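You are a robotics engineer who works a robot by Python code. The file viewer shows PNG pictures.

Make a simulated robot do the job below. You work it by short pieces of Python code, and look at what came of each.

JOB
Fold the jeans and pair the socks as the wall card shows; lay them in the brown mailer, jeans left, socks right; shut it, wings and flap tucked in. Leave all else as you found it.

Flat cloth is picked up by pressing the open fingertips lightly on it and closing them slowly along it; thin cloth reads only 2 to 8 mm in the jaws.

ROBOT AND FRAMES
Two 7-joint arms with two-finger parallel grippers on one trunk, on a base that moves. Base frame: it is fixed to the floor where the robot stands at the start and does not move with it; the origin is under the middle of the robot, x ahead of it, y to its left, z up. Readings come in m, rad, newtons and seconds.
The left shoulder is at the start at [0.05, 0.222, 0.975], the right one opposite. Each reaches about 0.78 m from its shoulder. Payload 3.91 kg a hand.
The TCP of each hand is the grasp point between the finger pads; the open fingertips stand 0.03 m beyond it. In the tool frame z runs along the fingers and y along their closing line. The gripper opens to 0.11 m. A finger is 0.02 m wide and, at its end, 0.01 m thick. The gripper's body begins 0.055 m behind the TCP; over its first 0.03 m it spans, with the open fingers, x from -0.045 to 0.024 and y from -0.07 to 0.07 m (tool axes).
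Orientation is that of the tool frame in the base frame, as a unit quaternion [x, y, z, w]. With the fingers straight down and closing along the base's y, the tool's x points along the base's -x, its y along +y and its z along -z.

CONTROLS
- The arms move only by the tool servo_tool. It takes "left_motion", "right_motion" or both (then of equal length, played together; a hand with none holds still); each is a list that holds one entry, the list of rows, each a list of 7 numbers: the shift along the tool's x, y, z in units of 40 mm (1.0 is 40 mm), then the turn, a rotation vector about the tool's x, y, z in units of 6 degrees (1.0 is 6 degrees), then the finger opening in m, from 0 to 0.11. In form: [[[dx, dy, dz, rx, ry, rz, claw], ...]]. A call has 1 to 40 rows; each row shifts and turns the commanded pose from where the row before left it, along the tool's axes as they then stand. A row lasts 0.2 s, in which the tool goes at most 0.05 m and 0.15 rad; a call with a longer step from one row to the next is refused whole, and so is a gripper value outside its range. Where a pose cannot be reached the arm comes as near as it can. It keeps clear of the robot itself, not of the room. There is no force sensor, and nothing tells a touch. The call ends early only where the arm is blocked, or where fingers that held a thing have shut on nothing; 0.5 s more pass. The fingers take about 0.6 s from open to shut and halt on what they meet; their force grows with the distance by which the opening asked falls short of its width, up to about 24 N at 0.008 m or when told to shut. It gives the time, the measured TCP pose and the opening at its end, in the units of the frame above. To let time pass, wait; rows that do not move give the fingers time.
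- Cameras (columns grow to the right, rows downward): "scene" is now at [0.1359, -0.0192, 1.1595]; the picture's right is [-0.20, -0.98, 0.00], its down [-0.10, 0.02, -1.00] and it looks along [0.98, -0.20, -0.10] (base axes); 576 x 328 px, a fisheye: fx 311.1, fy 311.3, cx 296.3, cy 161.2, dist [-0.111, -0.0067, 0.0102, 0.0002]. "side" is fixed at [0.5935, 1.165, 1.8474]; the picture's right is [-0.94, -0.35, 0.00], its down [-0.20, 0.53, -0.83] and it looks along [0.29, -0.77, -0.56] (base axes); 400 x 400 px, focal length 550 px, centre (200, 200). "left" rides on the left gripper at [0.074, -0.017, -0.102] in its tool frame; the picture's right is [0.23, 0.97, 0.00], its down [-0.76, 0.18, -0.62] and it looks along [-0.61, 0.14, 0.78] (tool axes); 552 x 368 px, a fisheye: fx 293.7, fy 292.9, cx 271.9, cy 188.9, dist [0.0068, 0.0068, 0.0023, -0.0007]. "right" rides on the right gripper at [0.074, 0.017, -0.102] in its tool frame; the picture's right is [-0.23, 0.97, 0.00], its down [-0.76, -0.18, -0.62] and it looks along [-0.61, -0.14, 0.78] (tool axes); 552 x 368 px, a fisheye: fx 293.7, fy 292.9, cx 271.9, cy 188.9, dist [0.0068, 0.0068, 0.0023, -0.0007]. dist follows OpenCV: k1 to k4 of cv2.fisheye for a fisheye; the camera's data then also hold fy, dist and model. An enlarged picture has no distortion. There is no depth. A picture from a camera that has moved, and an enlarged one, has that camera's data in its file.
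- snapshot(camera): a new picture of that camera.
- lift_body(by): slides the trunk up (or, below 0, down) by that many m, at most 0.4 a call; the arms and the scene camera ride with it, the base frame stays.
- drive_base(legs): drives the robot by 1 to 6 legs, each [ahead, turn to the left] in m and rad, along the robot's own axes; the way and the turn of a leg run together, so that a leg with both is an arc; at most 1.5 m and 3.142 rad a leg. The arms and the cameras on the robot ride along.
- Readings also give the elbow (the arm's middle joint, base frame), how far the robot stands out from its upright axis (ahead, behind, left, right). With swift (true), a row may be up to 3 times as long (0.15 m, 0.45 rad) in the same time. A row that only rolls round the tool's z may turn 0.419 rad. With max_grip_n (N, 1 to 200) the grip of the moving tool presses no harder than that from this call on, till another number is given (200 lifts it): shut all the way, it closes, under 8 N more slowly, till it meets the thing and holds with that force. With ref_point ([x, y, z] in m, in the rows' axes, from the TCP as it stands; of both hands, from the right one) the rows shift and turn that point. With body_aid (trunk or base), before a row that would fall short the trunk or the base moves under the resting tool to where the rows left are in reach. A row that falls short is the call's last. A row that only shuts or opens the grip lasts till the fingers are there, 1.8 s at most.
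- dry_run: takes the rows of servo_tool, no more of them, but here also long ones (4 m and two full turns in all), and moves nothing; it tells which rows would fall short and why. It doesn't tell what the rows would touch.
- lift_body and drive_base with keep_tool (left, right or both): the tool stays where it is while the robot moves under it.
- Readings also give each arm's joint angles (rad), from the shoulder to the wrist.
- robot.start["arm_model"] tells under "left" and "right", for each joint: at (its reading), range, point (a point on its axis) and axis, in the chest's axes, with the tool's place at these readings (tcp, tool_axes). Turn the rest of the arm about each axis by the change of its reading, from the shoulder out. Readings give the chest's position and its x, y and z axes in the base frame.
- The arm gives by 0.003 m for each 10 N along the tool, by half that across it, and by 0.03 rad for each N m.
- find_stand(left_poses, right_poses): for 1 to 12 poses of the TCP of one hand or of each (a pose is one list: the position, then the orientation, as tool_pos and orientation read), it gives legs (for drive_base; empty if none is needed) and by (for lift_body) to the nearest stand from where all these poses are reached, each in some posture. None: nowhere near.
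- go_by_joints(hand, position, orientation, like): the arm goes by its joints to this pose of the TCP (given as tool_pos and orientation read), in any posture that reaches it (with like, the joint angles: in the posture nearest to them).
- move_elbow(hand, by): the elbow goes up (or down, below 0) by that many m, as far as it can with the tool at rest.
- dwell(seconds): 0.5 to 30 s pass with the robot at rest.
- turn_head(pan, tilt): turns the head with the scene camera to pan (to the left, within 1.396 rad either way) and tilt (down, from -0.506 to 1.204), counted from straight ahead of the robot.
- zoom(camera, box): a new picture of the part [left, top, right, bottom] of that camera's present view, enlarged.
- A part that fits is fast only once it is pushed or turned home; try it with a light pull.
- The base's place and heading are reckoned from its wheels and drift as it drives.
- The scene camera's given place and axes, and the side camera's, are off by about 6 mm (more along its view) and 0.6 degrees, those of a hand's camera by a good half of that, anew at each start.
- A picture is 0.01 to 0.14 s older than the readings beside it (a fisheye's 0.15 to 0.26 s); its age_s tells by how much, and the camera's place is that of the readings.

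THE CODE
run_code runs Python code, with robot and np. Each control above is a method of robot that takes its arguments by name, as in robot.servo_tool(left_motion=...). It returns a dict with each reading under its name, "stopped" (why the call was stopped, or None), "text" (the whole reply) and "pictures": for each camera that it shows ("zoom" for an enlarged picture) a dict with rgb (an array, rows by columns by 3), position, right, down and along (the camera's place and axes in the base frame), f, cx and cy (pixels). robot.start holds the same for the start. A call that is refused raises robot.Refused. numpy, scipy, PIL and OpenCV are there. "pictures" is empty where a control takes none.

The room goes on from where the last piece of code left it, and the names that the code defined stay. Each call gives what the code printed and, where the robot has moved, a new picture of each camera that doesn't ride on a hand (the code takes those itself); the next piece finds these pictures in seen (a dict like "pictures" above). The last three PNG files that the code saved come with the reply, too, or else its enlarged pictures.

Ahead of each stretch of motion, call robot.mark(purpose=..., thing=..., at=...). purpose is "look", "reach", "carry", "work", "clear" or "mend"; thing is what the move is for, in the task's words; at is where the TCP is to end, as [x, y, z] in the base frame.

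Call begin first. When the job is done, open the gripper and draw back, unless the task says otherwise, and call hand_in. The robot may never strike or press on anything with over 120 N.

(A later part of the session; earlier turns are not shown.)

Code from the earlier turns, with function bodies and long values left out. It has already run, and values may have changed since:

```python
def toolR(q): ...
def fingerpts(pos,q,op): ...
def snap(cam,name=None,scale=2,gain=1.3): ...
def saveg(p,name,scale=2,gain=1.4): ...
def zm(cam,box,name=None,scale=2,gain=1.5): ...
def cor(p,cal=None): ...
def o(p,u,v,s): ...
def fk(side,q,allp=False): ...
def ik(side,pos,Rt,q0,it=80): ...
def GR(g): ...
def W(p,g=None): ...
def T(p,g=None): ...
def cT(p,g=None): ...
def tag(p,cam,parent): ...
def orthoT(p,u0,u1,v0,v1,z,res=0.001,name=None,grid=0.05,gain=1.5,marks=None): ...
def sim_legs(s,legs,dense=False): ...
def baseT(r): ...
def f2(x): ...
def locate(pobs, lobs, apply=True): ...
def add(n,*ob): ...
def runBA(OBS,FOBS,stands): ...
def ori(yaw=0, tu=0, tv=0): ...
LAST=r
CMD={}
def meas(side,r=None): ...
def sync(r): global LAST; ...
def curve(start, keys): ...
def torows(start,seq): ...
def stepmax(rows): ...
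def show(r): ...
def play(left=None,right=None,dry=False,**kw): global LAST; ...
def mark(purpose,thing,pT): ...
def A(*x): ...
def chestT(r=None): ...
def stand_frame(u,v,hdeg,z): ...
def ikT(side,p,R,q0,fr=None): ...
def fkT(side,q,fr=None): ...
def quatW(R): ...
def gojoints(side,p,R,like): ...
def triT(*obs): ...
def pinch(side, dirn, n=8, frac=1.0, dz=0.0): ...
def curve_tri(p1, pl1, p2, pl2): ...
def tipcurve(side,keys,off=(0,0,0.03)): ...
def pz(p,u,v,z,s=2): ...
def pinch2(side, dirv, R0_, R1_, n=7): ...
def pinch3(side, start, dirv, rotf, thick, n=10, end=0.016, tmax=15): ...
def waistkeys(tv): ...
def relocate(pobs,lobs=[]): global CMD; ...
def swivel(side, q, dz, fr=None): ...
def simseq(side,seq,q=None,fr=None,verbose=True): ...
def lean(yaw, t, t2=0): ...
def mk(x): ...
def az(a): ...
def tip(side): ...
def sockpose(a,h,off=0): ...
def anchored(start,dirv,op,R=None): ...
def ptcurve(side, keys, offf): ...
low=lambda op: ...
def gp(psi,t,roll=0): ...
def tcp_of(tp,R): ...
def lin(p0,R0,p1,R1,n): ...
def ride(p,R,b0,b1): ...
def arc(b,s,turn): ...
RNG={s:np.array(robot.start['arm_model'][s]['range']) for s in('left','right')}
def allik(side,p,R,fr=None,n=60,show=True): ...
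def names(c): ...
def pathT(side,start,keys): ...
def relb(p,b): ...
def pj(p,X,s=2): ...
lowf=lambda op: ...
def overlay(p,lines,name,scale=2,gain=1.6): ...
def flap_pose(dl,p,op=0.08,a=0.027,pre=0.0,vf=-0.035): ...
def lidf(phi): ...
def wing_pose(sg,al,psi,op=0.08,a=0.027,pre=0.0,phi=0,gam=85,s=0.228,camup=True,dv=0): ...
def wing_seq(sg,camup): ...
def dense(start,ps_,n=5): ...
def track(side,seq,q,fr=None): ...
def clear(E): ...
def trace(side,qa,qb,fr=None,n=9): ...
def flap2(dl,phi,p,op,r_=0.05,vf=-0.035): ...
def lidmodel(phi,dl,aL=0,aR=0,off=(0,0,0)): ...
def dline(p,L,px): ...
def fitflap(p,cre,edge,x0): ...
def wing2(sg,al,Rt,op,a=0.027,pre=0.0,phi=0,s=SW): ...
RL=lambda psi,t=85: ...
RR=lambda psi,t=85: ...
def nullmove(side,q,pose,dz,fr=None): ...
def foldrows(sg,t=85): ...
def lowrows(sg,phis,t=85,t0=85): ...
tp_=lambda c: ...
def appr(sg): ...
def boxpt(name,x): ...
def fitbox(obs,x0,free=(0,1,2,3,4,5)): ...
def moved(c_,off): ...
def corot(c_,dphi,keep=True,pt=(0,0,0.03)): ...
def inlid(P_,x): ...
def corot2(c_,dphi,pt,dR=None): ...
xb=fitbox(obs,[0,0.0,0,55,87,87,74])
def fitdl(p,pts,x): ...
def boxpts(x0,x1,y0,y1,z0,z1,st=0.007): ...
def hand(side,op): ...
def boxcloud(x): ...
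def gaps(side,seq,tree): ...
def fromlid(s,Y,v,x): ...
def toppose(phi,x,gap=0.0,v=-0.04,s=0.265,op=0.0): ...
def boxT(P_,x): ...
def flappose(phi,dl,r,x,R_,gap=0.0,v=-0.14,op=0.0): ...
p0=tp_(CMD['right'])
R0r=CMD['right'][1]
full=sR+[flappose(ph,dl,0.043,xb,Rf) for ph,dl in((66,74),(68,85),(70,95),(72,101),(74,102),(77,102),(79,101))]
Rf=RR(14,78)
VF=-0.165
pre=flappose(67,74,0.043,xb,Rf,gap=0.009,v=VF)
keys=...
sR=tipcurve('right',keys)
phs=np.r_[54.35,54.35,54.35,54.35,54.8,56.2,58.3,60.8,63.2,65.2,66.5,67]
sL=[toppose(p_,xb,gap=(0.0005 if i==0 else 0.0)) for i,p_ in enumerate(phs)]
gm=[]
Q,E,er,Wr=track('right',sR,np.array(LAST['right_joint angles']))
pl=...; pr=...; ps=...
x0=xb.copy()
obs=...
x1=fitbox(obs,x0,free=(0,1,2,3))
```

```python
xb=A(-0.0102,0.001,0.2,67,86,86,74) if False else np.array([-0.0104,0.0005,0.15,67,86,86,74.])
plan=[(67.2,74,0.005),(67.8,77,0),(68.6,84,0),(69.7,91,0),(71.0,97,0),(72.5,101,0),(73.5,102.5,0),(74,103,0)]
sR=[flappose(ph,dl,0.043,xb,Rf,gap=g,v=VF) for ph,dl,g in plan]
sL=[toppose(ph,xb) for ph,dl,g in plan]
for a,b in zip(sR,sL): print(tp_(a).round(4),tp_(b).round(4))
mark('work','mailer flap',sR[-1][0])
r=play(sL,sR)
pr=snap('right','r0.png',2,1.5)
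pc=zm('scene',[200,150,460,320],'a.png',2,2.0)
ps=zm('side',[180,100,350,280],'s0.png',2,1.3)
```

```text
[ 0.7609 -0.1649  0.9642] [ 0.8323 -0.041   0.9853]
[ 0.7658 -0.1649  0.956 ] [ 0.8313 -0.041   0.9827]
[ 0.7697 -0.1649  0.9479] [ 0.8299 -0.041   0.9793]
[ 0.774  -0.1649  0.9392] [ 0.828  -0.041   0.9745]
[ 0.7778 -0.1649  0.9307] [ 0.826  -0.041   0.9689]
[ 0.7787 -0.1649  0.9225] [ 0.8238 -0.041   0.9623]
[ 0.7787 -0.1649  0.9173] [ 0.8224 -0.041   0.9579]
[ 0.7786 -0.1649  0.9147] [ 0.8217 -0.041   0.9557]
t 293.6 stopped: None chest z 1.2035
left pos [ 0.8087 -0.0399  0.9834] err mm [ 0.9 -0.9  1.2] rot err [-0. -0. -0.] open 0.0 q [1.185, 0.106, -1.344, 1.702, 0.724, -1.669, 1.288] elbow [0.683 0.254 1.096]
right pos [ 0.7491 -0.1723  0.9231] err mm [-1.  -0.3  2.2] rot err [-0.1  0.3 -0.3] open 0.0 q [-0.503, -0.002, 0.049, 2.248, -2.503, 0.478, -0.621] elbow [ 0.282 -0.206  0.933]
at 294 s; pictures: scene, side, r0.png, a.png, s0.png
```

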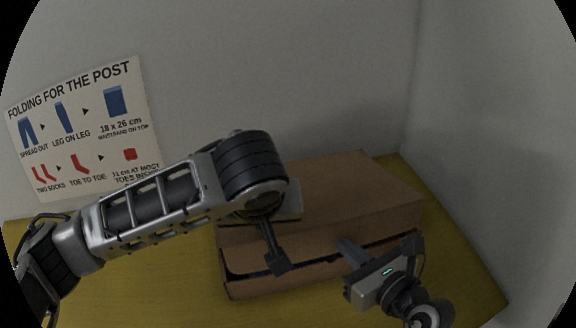

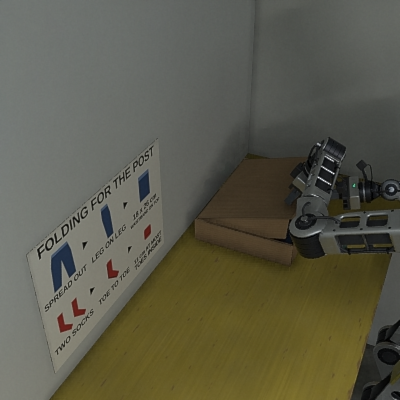

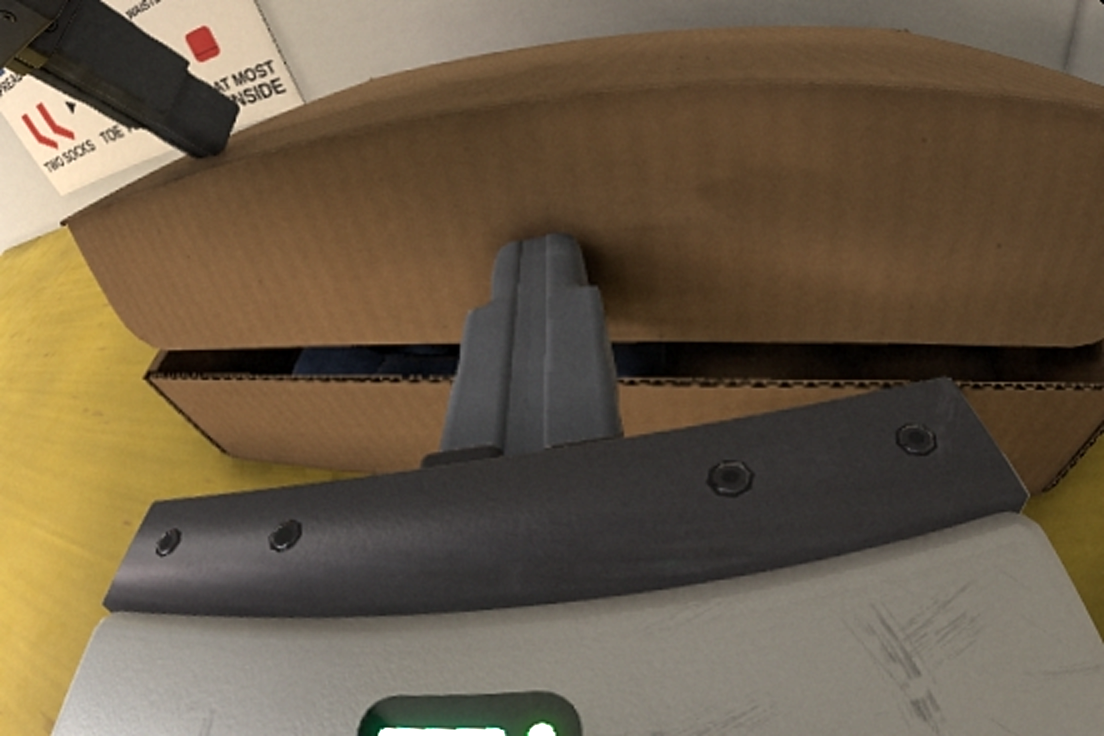

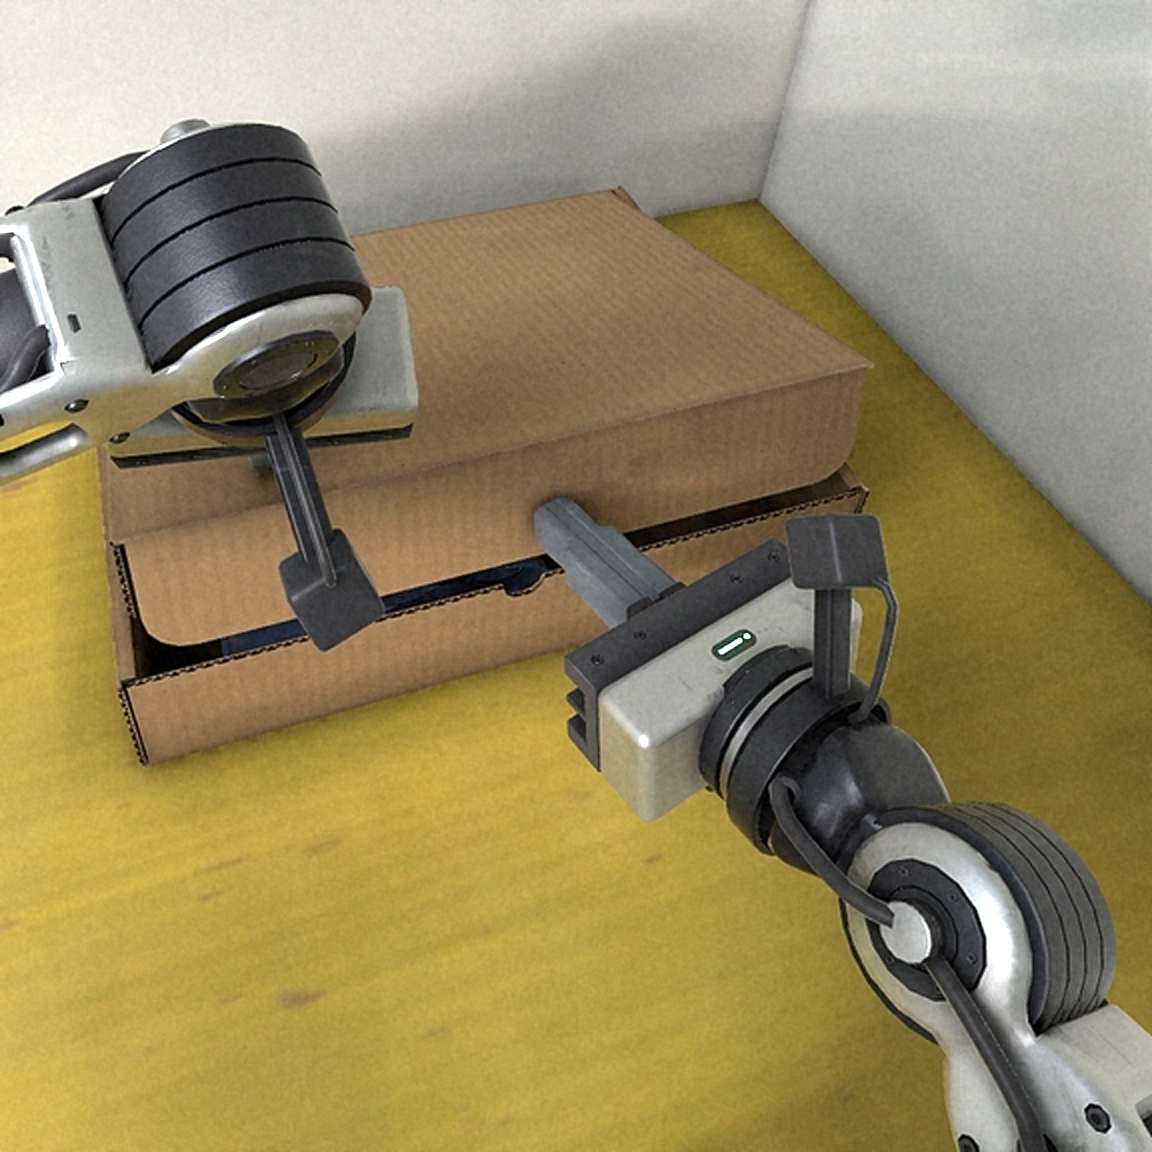

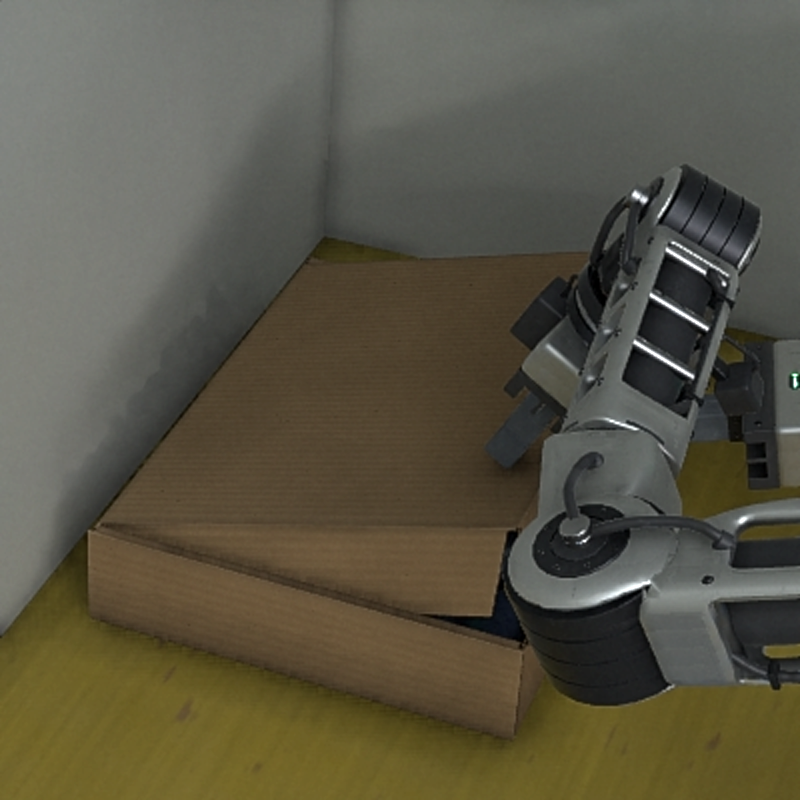

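```python
x0=xb.copy(); x0[3]=74
obs=[(pr,'FLtop',144,377),(pr,'Lcr',62,222),(ps,'FLtop',524,644),(ps,'FLbot',514,738),(ps,'BLtop',89,531),(pc,'FLtop',119,682),(pc,'FLbot',145,765),(pc,'FRtop',868,488),(pc,'Rcr',872,366),(pc,'Lcr',110,543)]
x1=fitbox(obs,x0,free=(0,1,2,3))
z1=zm('right',[130,150,260,215],'b.png',2,2.0)
z2=zm('scene',[210,230,290,300],'c.png',2,2.0)
z3=zm('scene',[360,200,440,260],'d.png',2,2.0)
print(cT(pc)['position'],cT(pr)['position'])
```

```text
[-0.0056 -0.0001  0.5046 73.7856 86.     86.     74.    ] res mm [ 0.5  0.2  2.   0.3 -1.5  4.6 -0.7 -0.6  0.1  0.9  0.4  2.8  0.8 -0.6
  1.6  1.3 -2.  -0.8  1.7 -1.1]
[ 0.4903 -0.0089  1.3353] [ 0.6716 -0.2093  1.0141]
at 294 s; pictures: b.png, c.png, d.png
```

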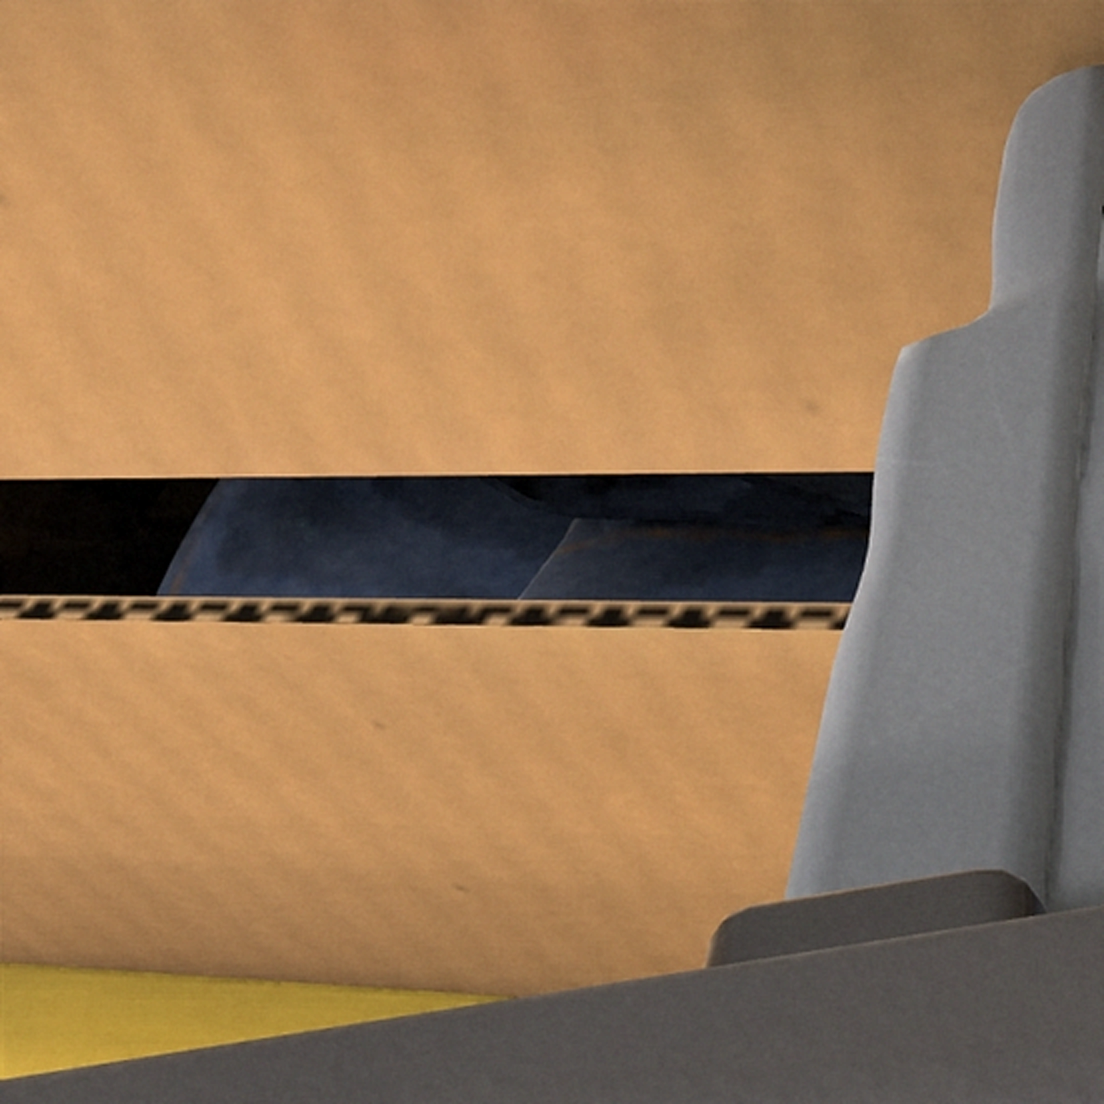

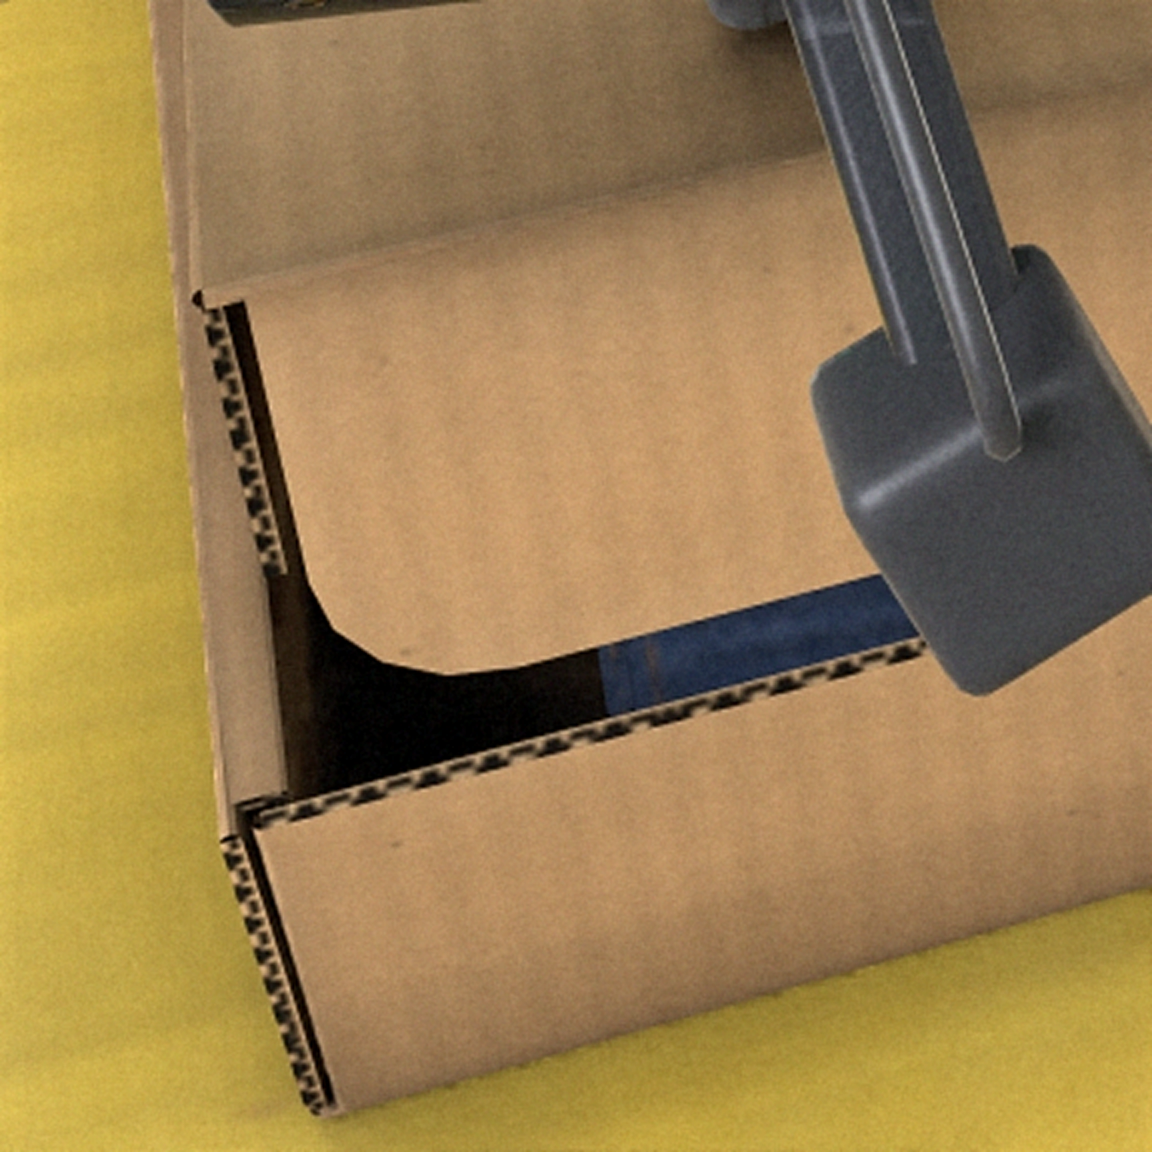

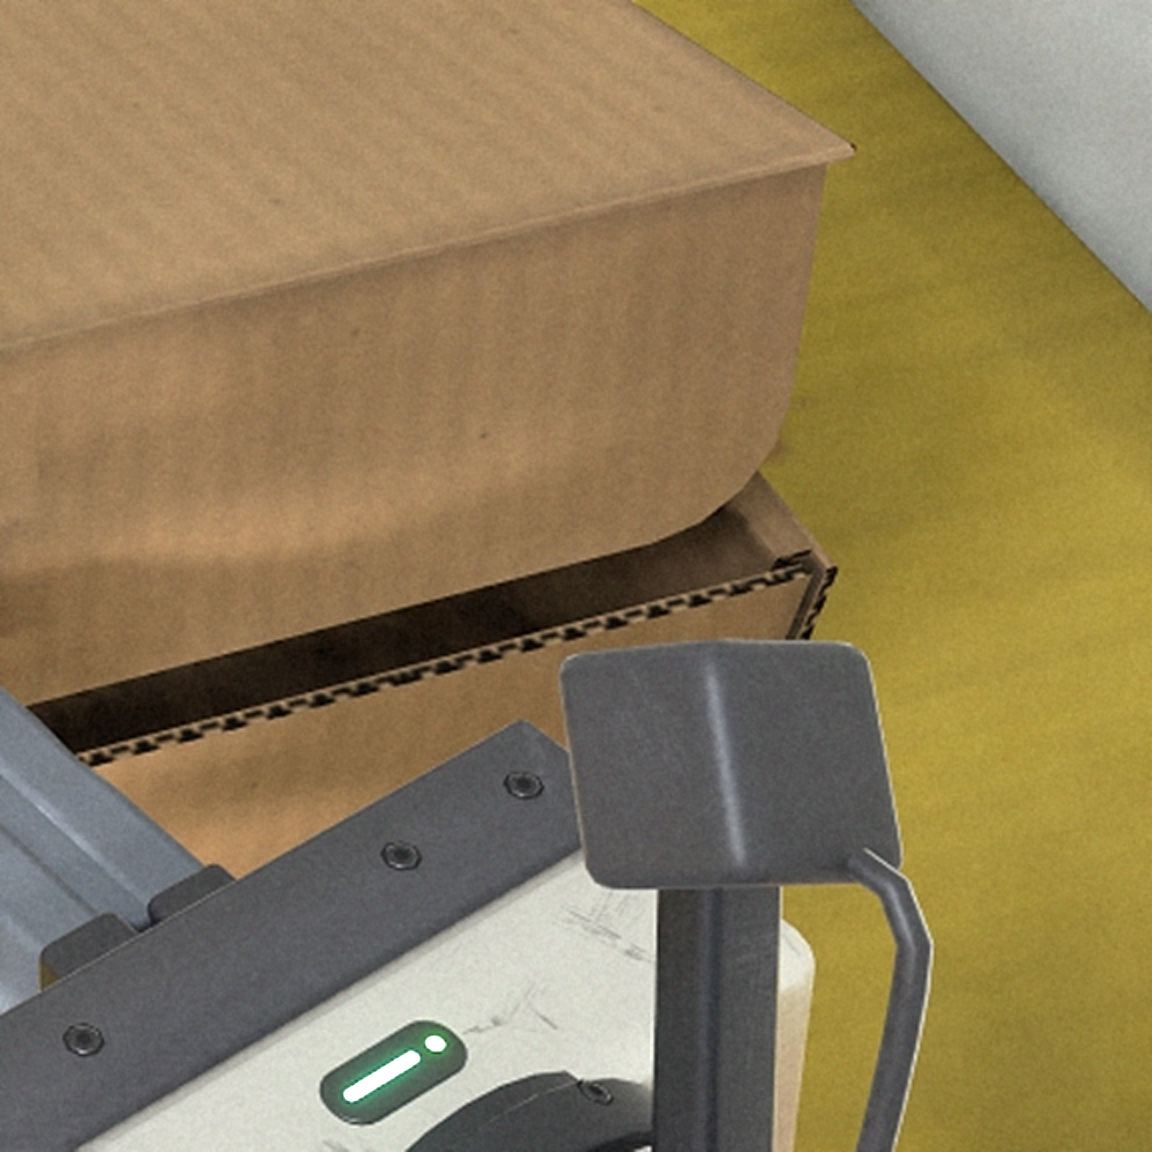

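```python
z4=zm('right',[20,95,130,205],'e.png',2,2.2)
pl=snap('left','l0.png',2,1.5)
```

```text
at 294 s; pictures: e.png, l0.png
```

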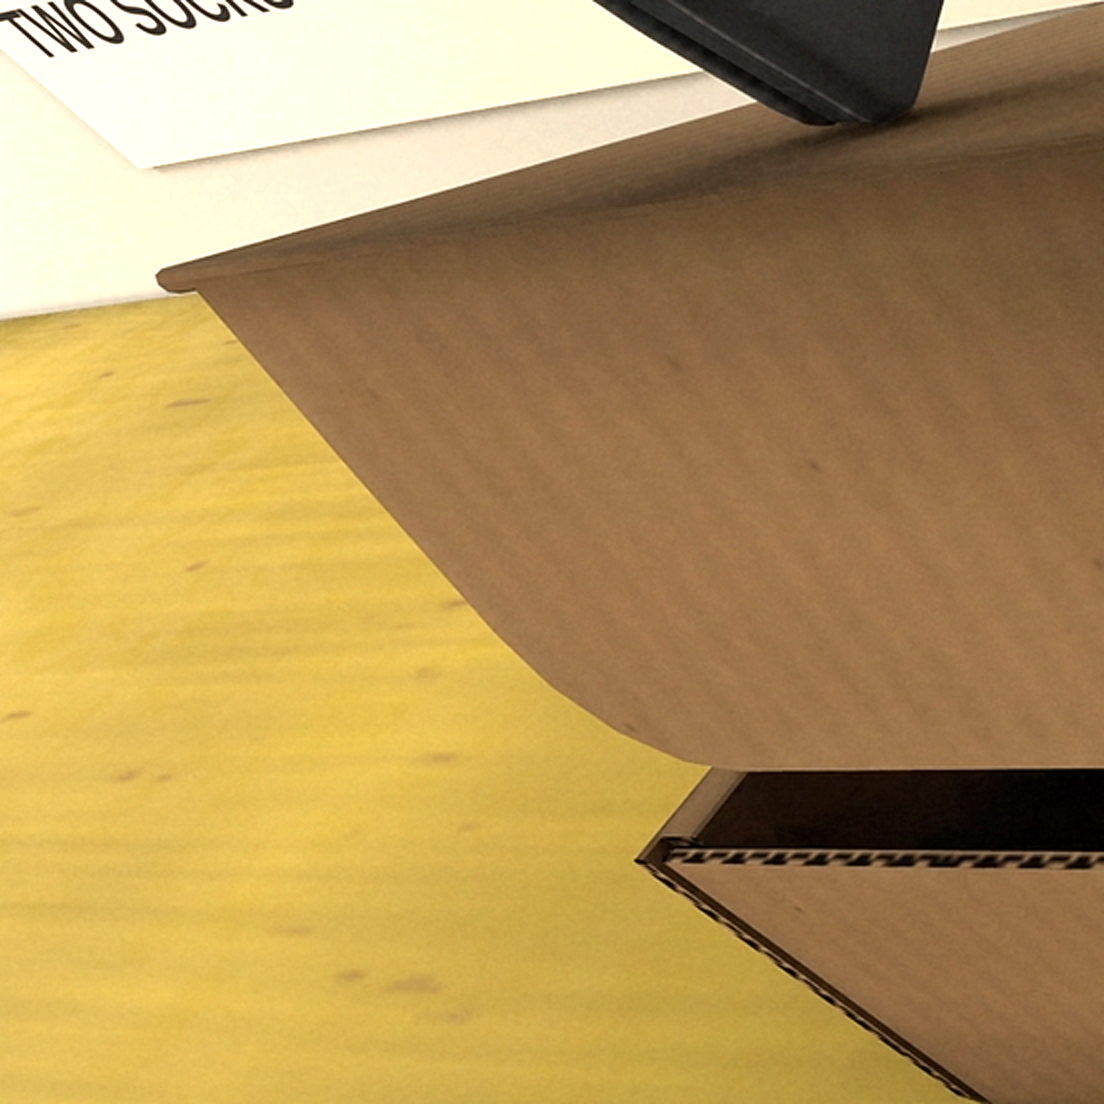

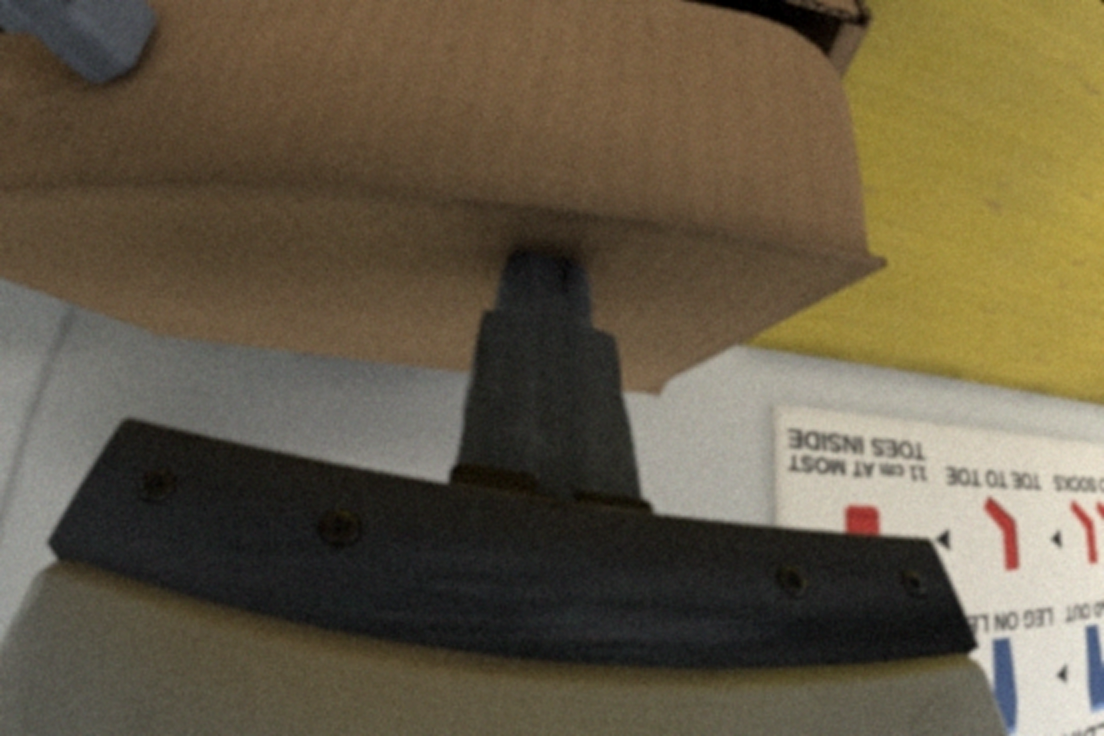

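```python
pairs={'root':((245,301),(196,291)),'v1':((308,583),(499,635)),'v2':((334,630),(554,688)),'v3':((383,663),(621,733)),'v4':((452,675),(688,762)),'v5':((520,668),(735,769)),
'wall_in':((254,817),(668,850)),'wall_out':((260,832),(668,863)),'Lcr':((193,298),(158,277))}
for k,(a,b) in pairs.items():
    print(k,triT((z2,a[0]/2,a[1]/2),(z4,b[0]/2,b[1]/2)))
print(fitdl(z4,[(800,769),(1000,769)],x1))
print(tip('right') if callable(tip) else '', meas('right')[0] if callable(meas) else '')
```

```text
root (array([0.7863, 0.0287, 0.9585]), [0.0, 0.0])
v1 (array([0.7773, 0.0288, 0.915 ]), [0.0, 0.0])
v2 (array([0.7755, 0.027 , 0.9072]), [0.0001, 0.0001])
v3 (array([0.7741, 0.0222, 0.9   ]), [0.0001, 0.0001])
v4 (array([0.7731, 0.0144, 0.8954]), [0.0001, 0.0001])
v5 (array([0.7724, 0.0062, 0.8947]), [0.0003, 0.0003])
wall_in (array([0.7736, 0.0417, 0.8751]), [0.0002, 0.0002])
wall_out (array([0.7719, 0.0412, 0.8742]), [0.0002, 0.0002])
Lcr (array([0.7874, 0.0343, 0.9599]), [0.0001, 0.0001])
(array([91.8061]), array([ 0.6138, -0.5861]))
[ 0.7786 -0.1649  0.9147] [ 0.7491 -0.1723  0.9231]
at 294 s; pictures: none, as the robot has not moved
```

```python
LE=A(-0.0085,0,0.03)
e0=CMD['right'][0]+CMD['right'][1].apply(LE)
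def rpose(d,t): R_=RR(14,t); return (e0+A(d[0],0,d[1])-R_.apply(LE),R_,0.0)
xl=xb.copy()
def lpose(phi,pull): 
    c=toppose(phi,xl); return (c[0]+A(-pull,0,0),c[1],c[2])
pl_=[((0.0002,0.0),81,74.2,0.0),((0.0012,-0.001),85,74.6,0.0005),((0.003,-0.003),88.5,75.0,0.001),((0.005,-0.0052),90,75.3,0.0015),((0.006,-0.0065),90,75.5,0.002)]
sR=[rpose(d,t) for d,t,ph,pu in pl_]; sL=[lpose(ph,pu) for d,t,ph,pu in pl_]
full=sR+[rpose((0.005,-0.016),90),rpose((0.004,-0.025),90)]
Q,E,er,Wr=track('right',full,np.array(LAST['right_joint angles']))
print(Q.round(2),E.round(3),Wr.round(3),er.max(),clear(E))
ok=Q[:,4].min()>-2.8 and er.max()<0.003 and Wr[:,2].min()>0.885
if ok:
    mark('work','mailer flap',sR[-1][0])
    r=play(sL,sR)
    z2=zm('scene',[210,230,290,300],'c.png',2,2.0)
    z4=zm('right',[20,95,130,205],'e.png',2,2.2)
    pr=snap('right','r0.png',2,1.5)
```

```text
[[-0.51  0.07  0.01  2.2  -2.42  0.35 -0.66]
 [-0.52  0.16 -0.04  2.15 -2.33  0.18 -0.69]
 [-0.51  0.27 -0.12  2.09 -2.26  0.01 -0.7 ]
 [-0.49  0.32 -0.15  2.06 -2.25 -0.06 -0.69]
 [-0.48  0.32 -0.16  2.06 -2.25 -0.07 -0.69]
 [-0.48  0.35 -0.19  2.02 -2.25 -0.12 -0.68]
 [-0.47  0.37 -0.22  1.99 -2.25 -0.16 -0.66]] [[ 0.279 -0.225  0.935]
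 [ 0.28  -0.253  0.938]
 [ 0.286 -0.282  0.942]
 [ 0.292 -0.295  0.944]
 [ 0.293 -0.296  0.943]
 [ 0.296 -0.303  0.945]
 [ 0.299 -0.31   0.946]] [[ 0.567 -0.217  0.949]
 [ 0.566 -0.218  0.933]
 [ 0.567 -0.218  0.918]
 [ 0.568 -0.218  0.91 ]
 [ 0.569 -0.218  0.908]
 [ 0.568 -0.218  0.899]
 [ 0.567 -0.218  0.89 ]] 0.00012605182744485758 (np.float64(0.13515379175506698), np.float64(0.1870947278648391))
t 294.9 stopped: None chest z 1.2035
left pos [ 0.8056 -0.0398  0.9768] err mm [ 1.7 -0.8  1.3] rot err [-0. -0. -0.] open 0.0 q [1.171, 0.11, -1.356, 1.709, 0.71, -1.663, 1.299] elbow [0.682 0.255 1.092]
right pos [ 0.7522 -0.1725  0.9096] err mm [-1.5  0.1  1.2] rot err [ 0.2  0.4 -0. ] open 0.0 q [-0.492, 0.311, -0.148, 2.066, -2.258, -0.054, -0.679] elbow [ 0.291 -0.293  0.944]
at 295 s; pictures: scene, side, c.png, e.png, r0.png
```

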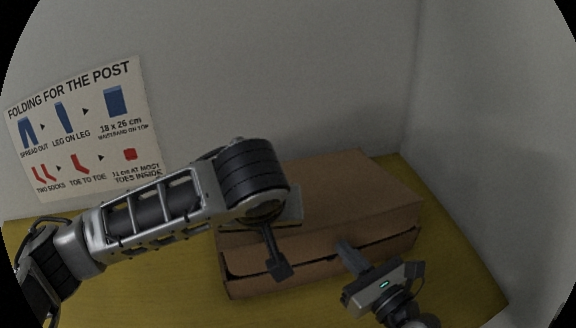

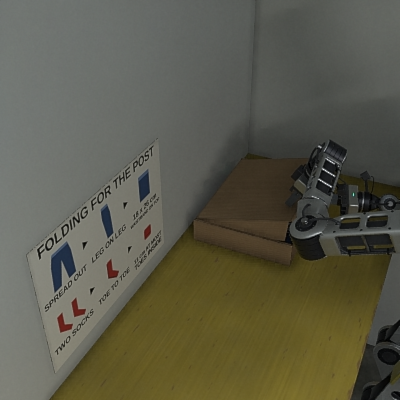

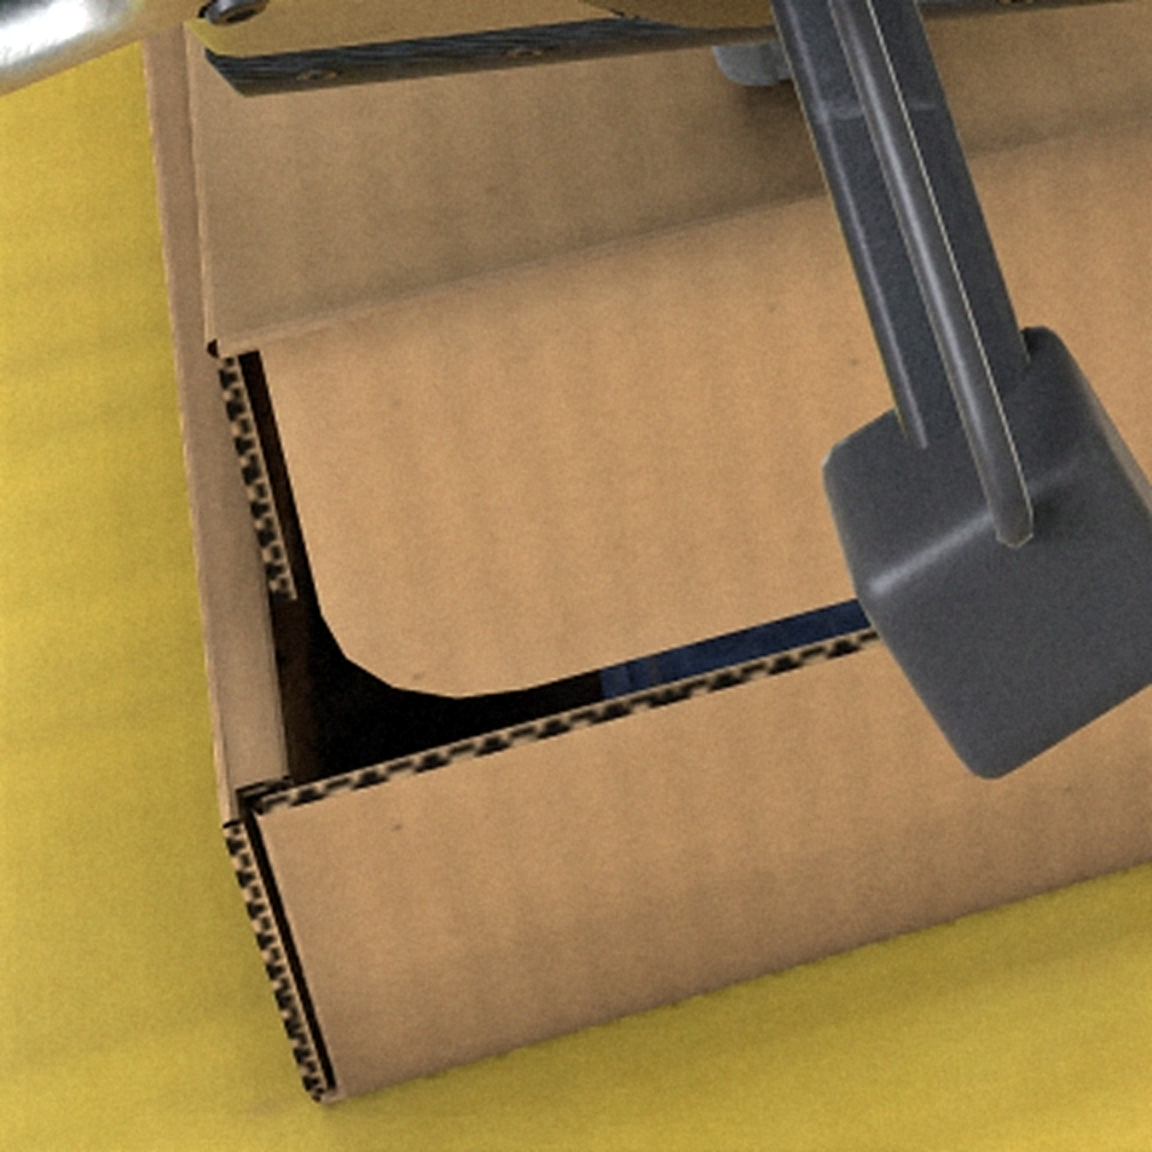

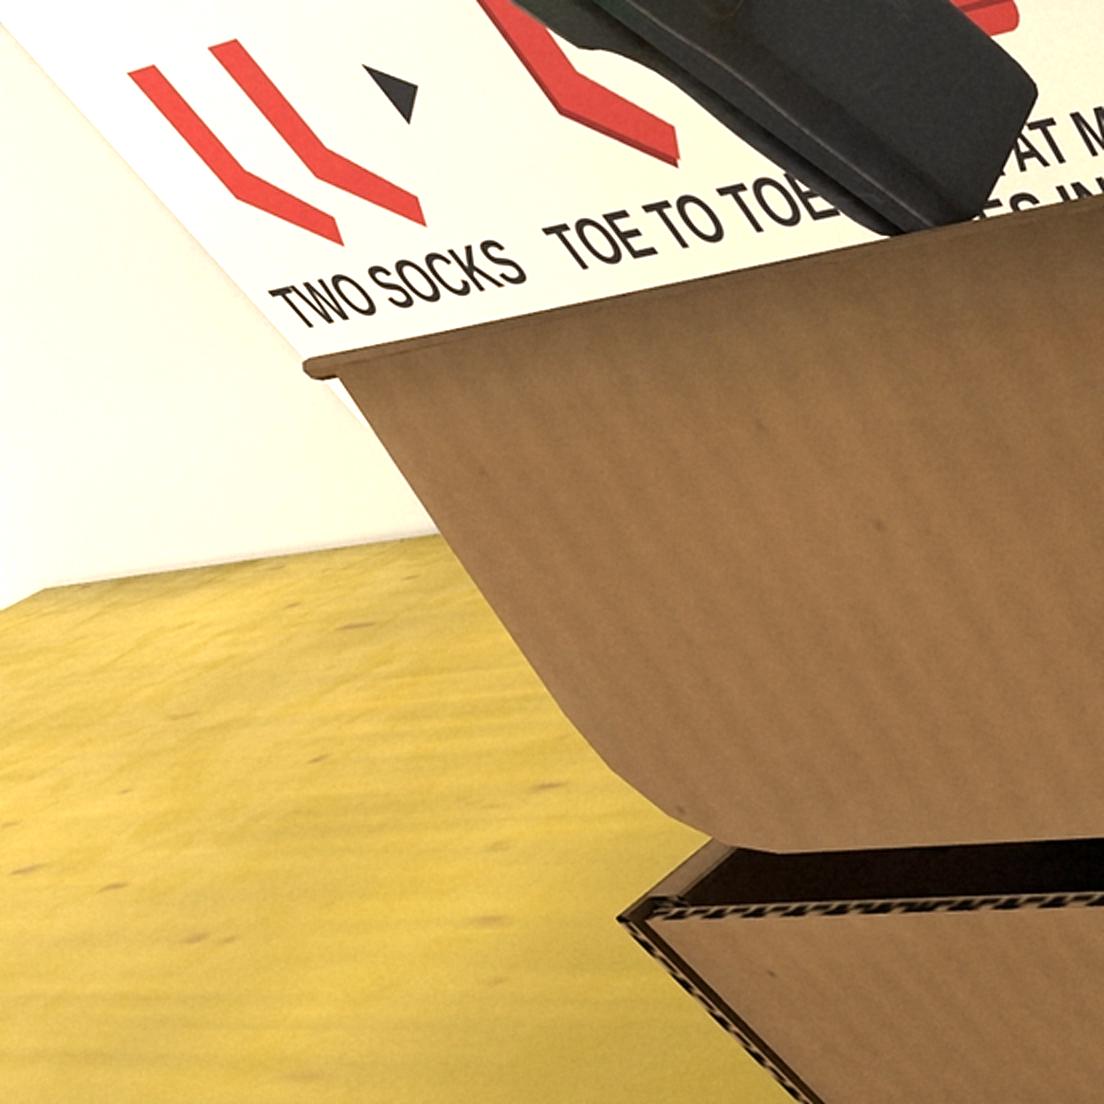

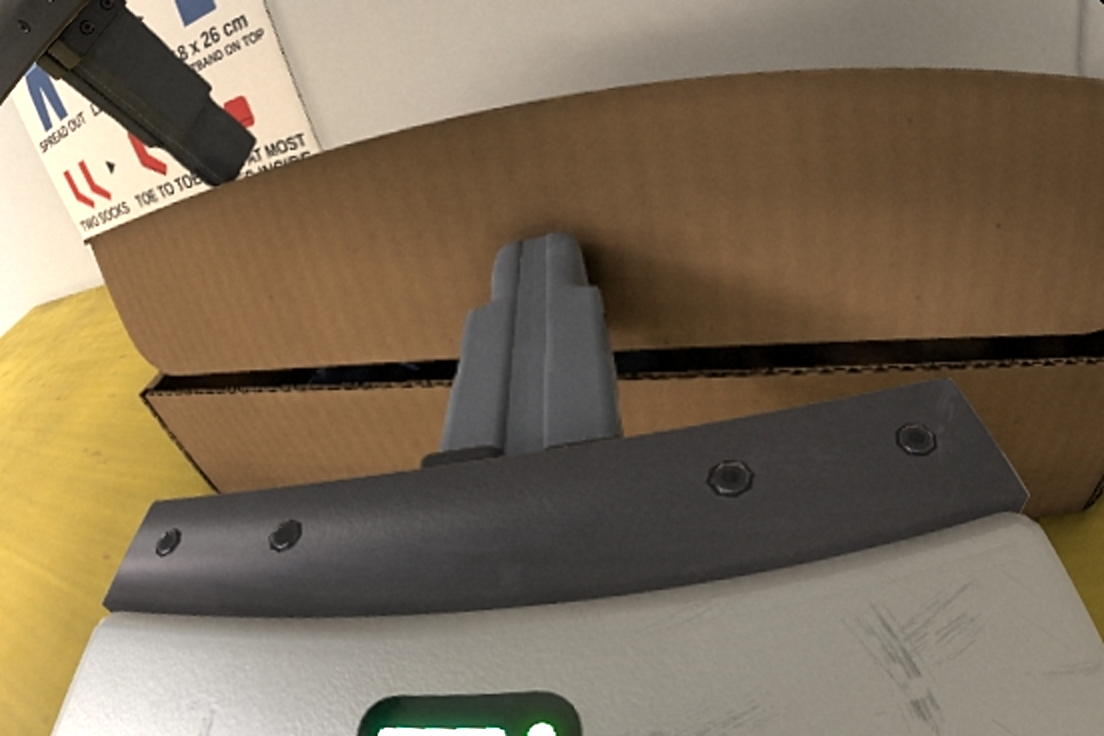

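```python
pairs={'root':((260,352),(337,377)),'v1':((320,614),(566,714)),'v2':((345,658),(613,770)),'v3':((393,687),(672,817)),'v4':((461,697),(733,847)),'v5':((528,689),(778,854)),
'wall_in':((256,803),(652,907)),'wall_out':((262,818),(650,920)),'Lcr':((208,347),(304,367))}
for k,(a,b) in pairs.items():
    print(k,triT((z2,a[0]/2,a[1]/2),(z4,b[0]/2,b[1]/2)))
ps=zm('side',[180,100,350,280],'s0.png',2,1.3)
pc=zm('scene',[200,150,460,320],'a.png',2,2.0)
z3=zm('scene',[360,200,440,260],'d.png',2,2.0)
```

```text
root (array([0.7858, 0.0285, 0.9499]), [0.0004, 0.0004])
v1 (array([0.7788, 0.0285, 0.9066]), [0.0004, 0.0004])
v2 (array([0.7774, 0.0268, 0.8983]), [0.0004, 0.0004])
v3 (array([0.7765, 0.0221, 0.8909]), [0.0004, 0.0004])
v4 (array([0.7759, 0.0143, 0.8861]), [0.0003, 0.0003])
v5 (array([0.7753, 0.0061, 0.8852]), [0.0003, 0.0003])
wall_in (array([0.7754, 0.0413, 0.8756]), [0.0006, 0.0006])
wall_out (array([0.7738, 0.0409, 0.8746]), [0.0006, 0.0006])
Lcr (array([0.7868, 0.0341, 0.9515]), [0.0003, 0.0003])
at 295 s; pictures: s0.png, a.png, d.png
```

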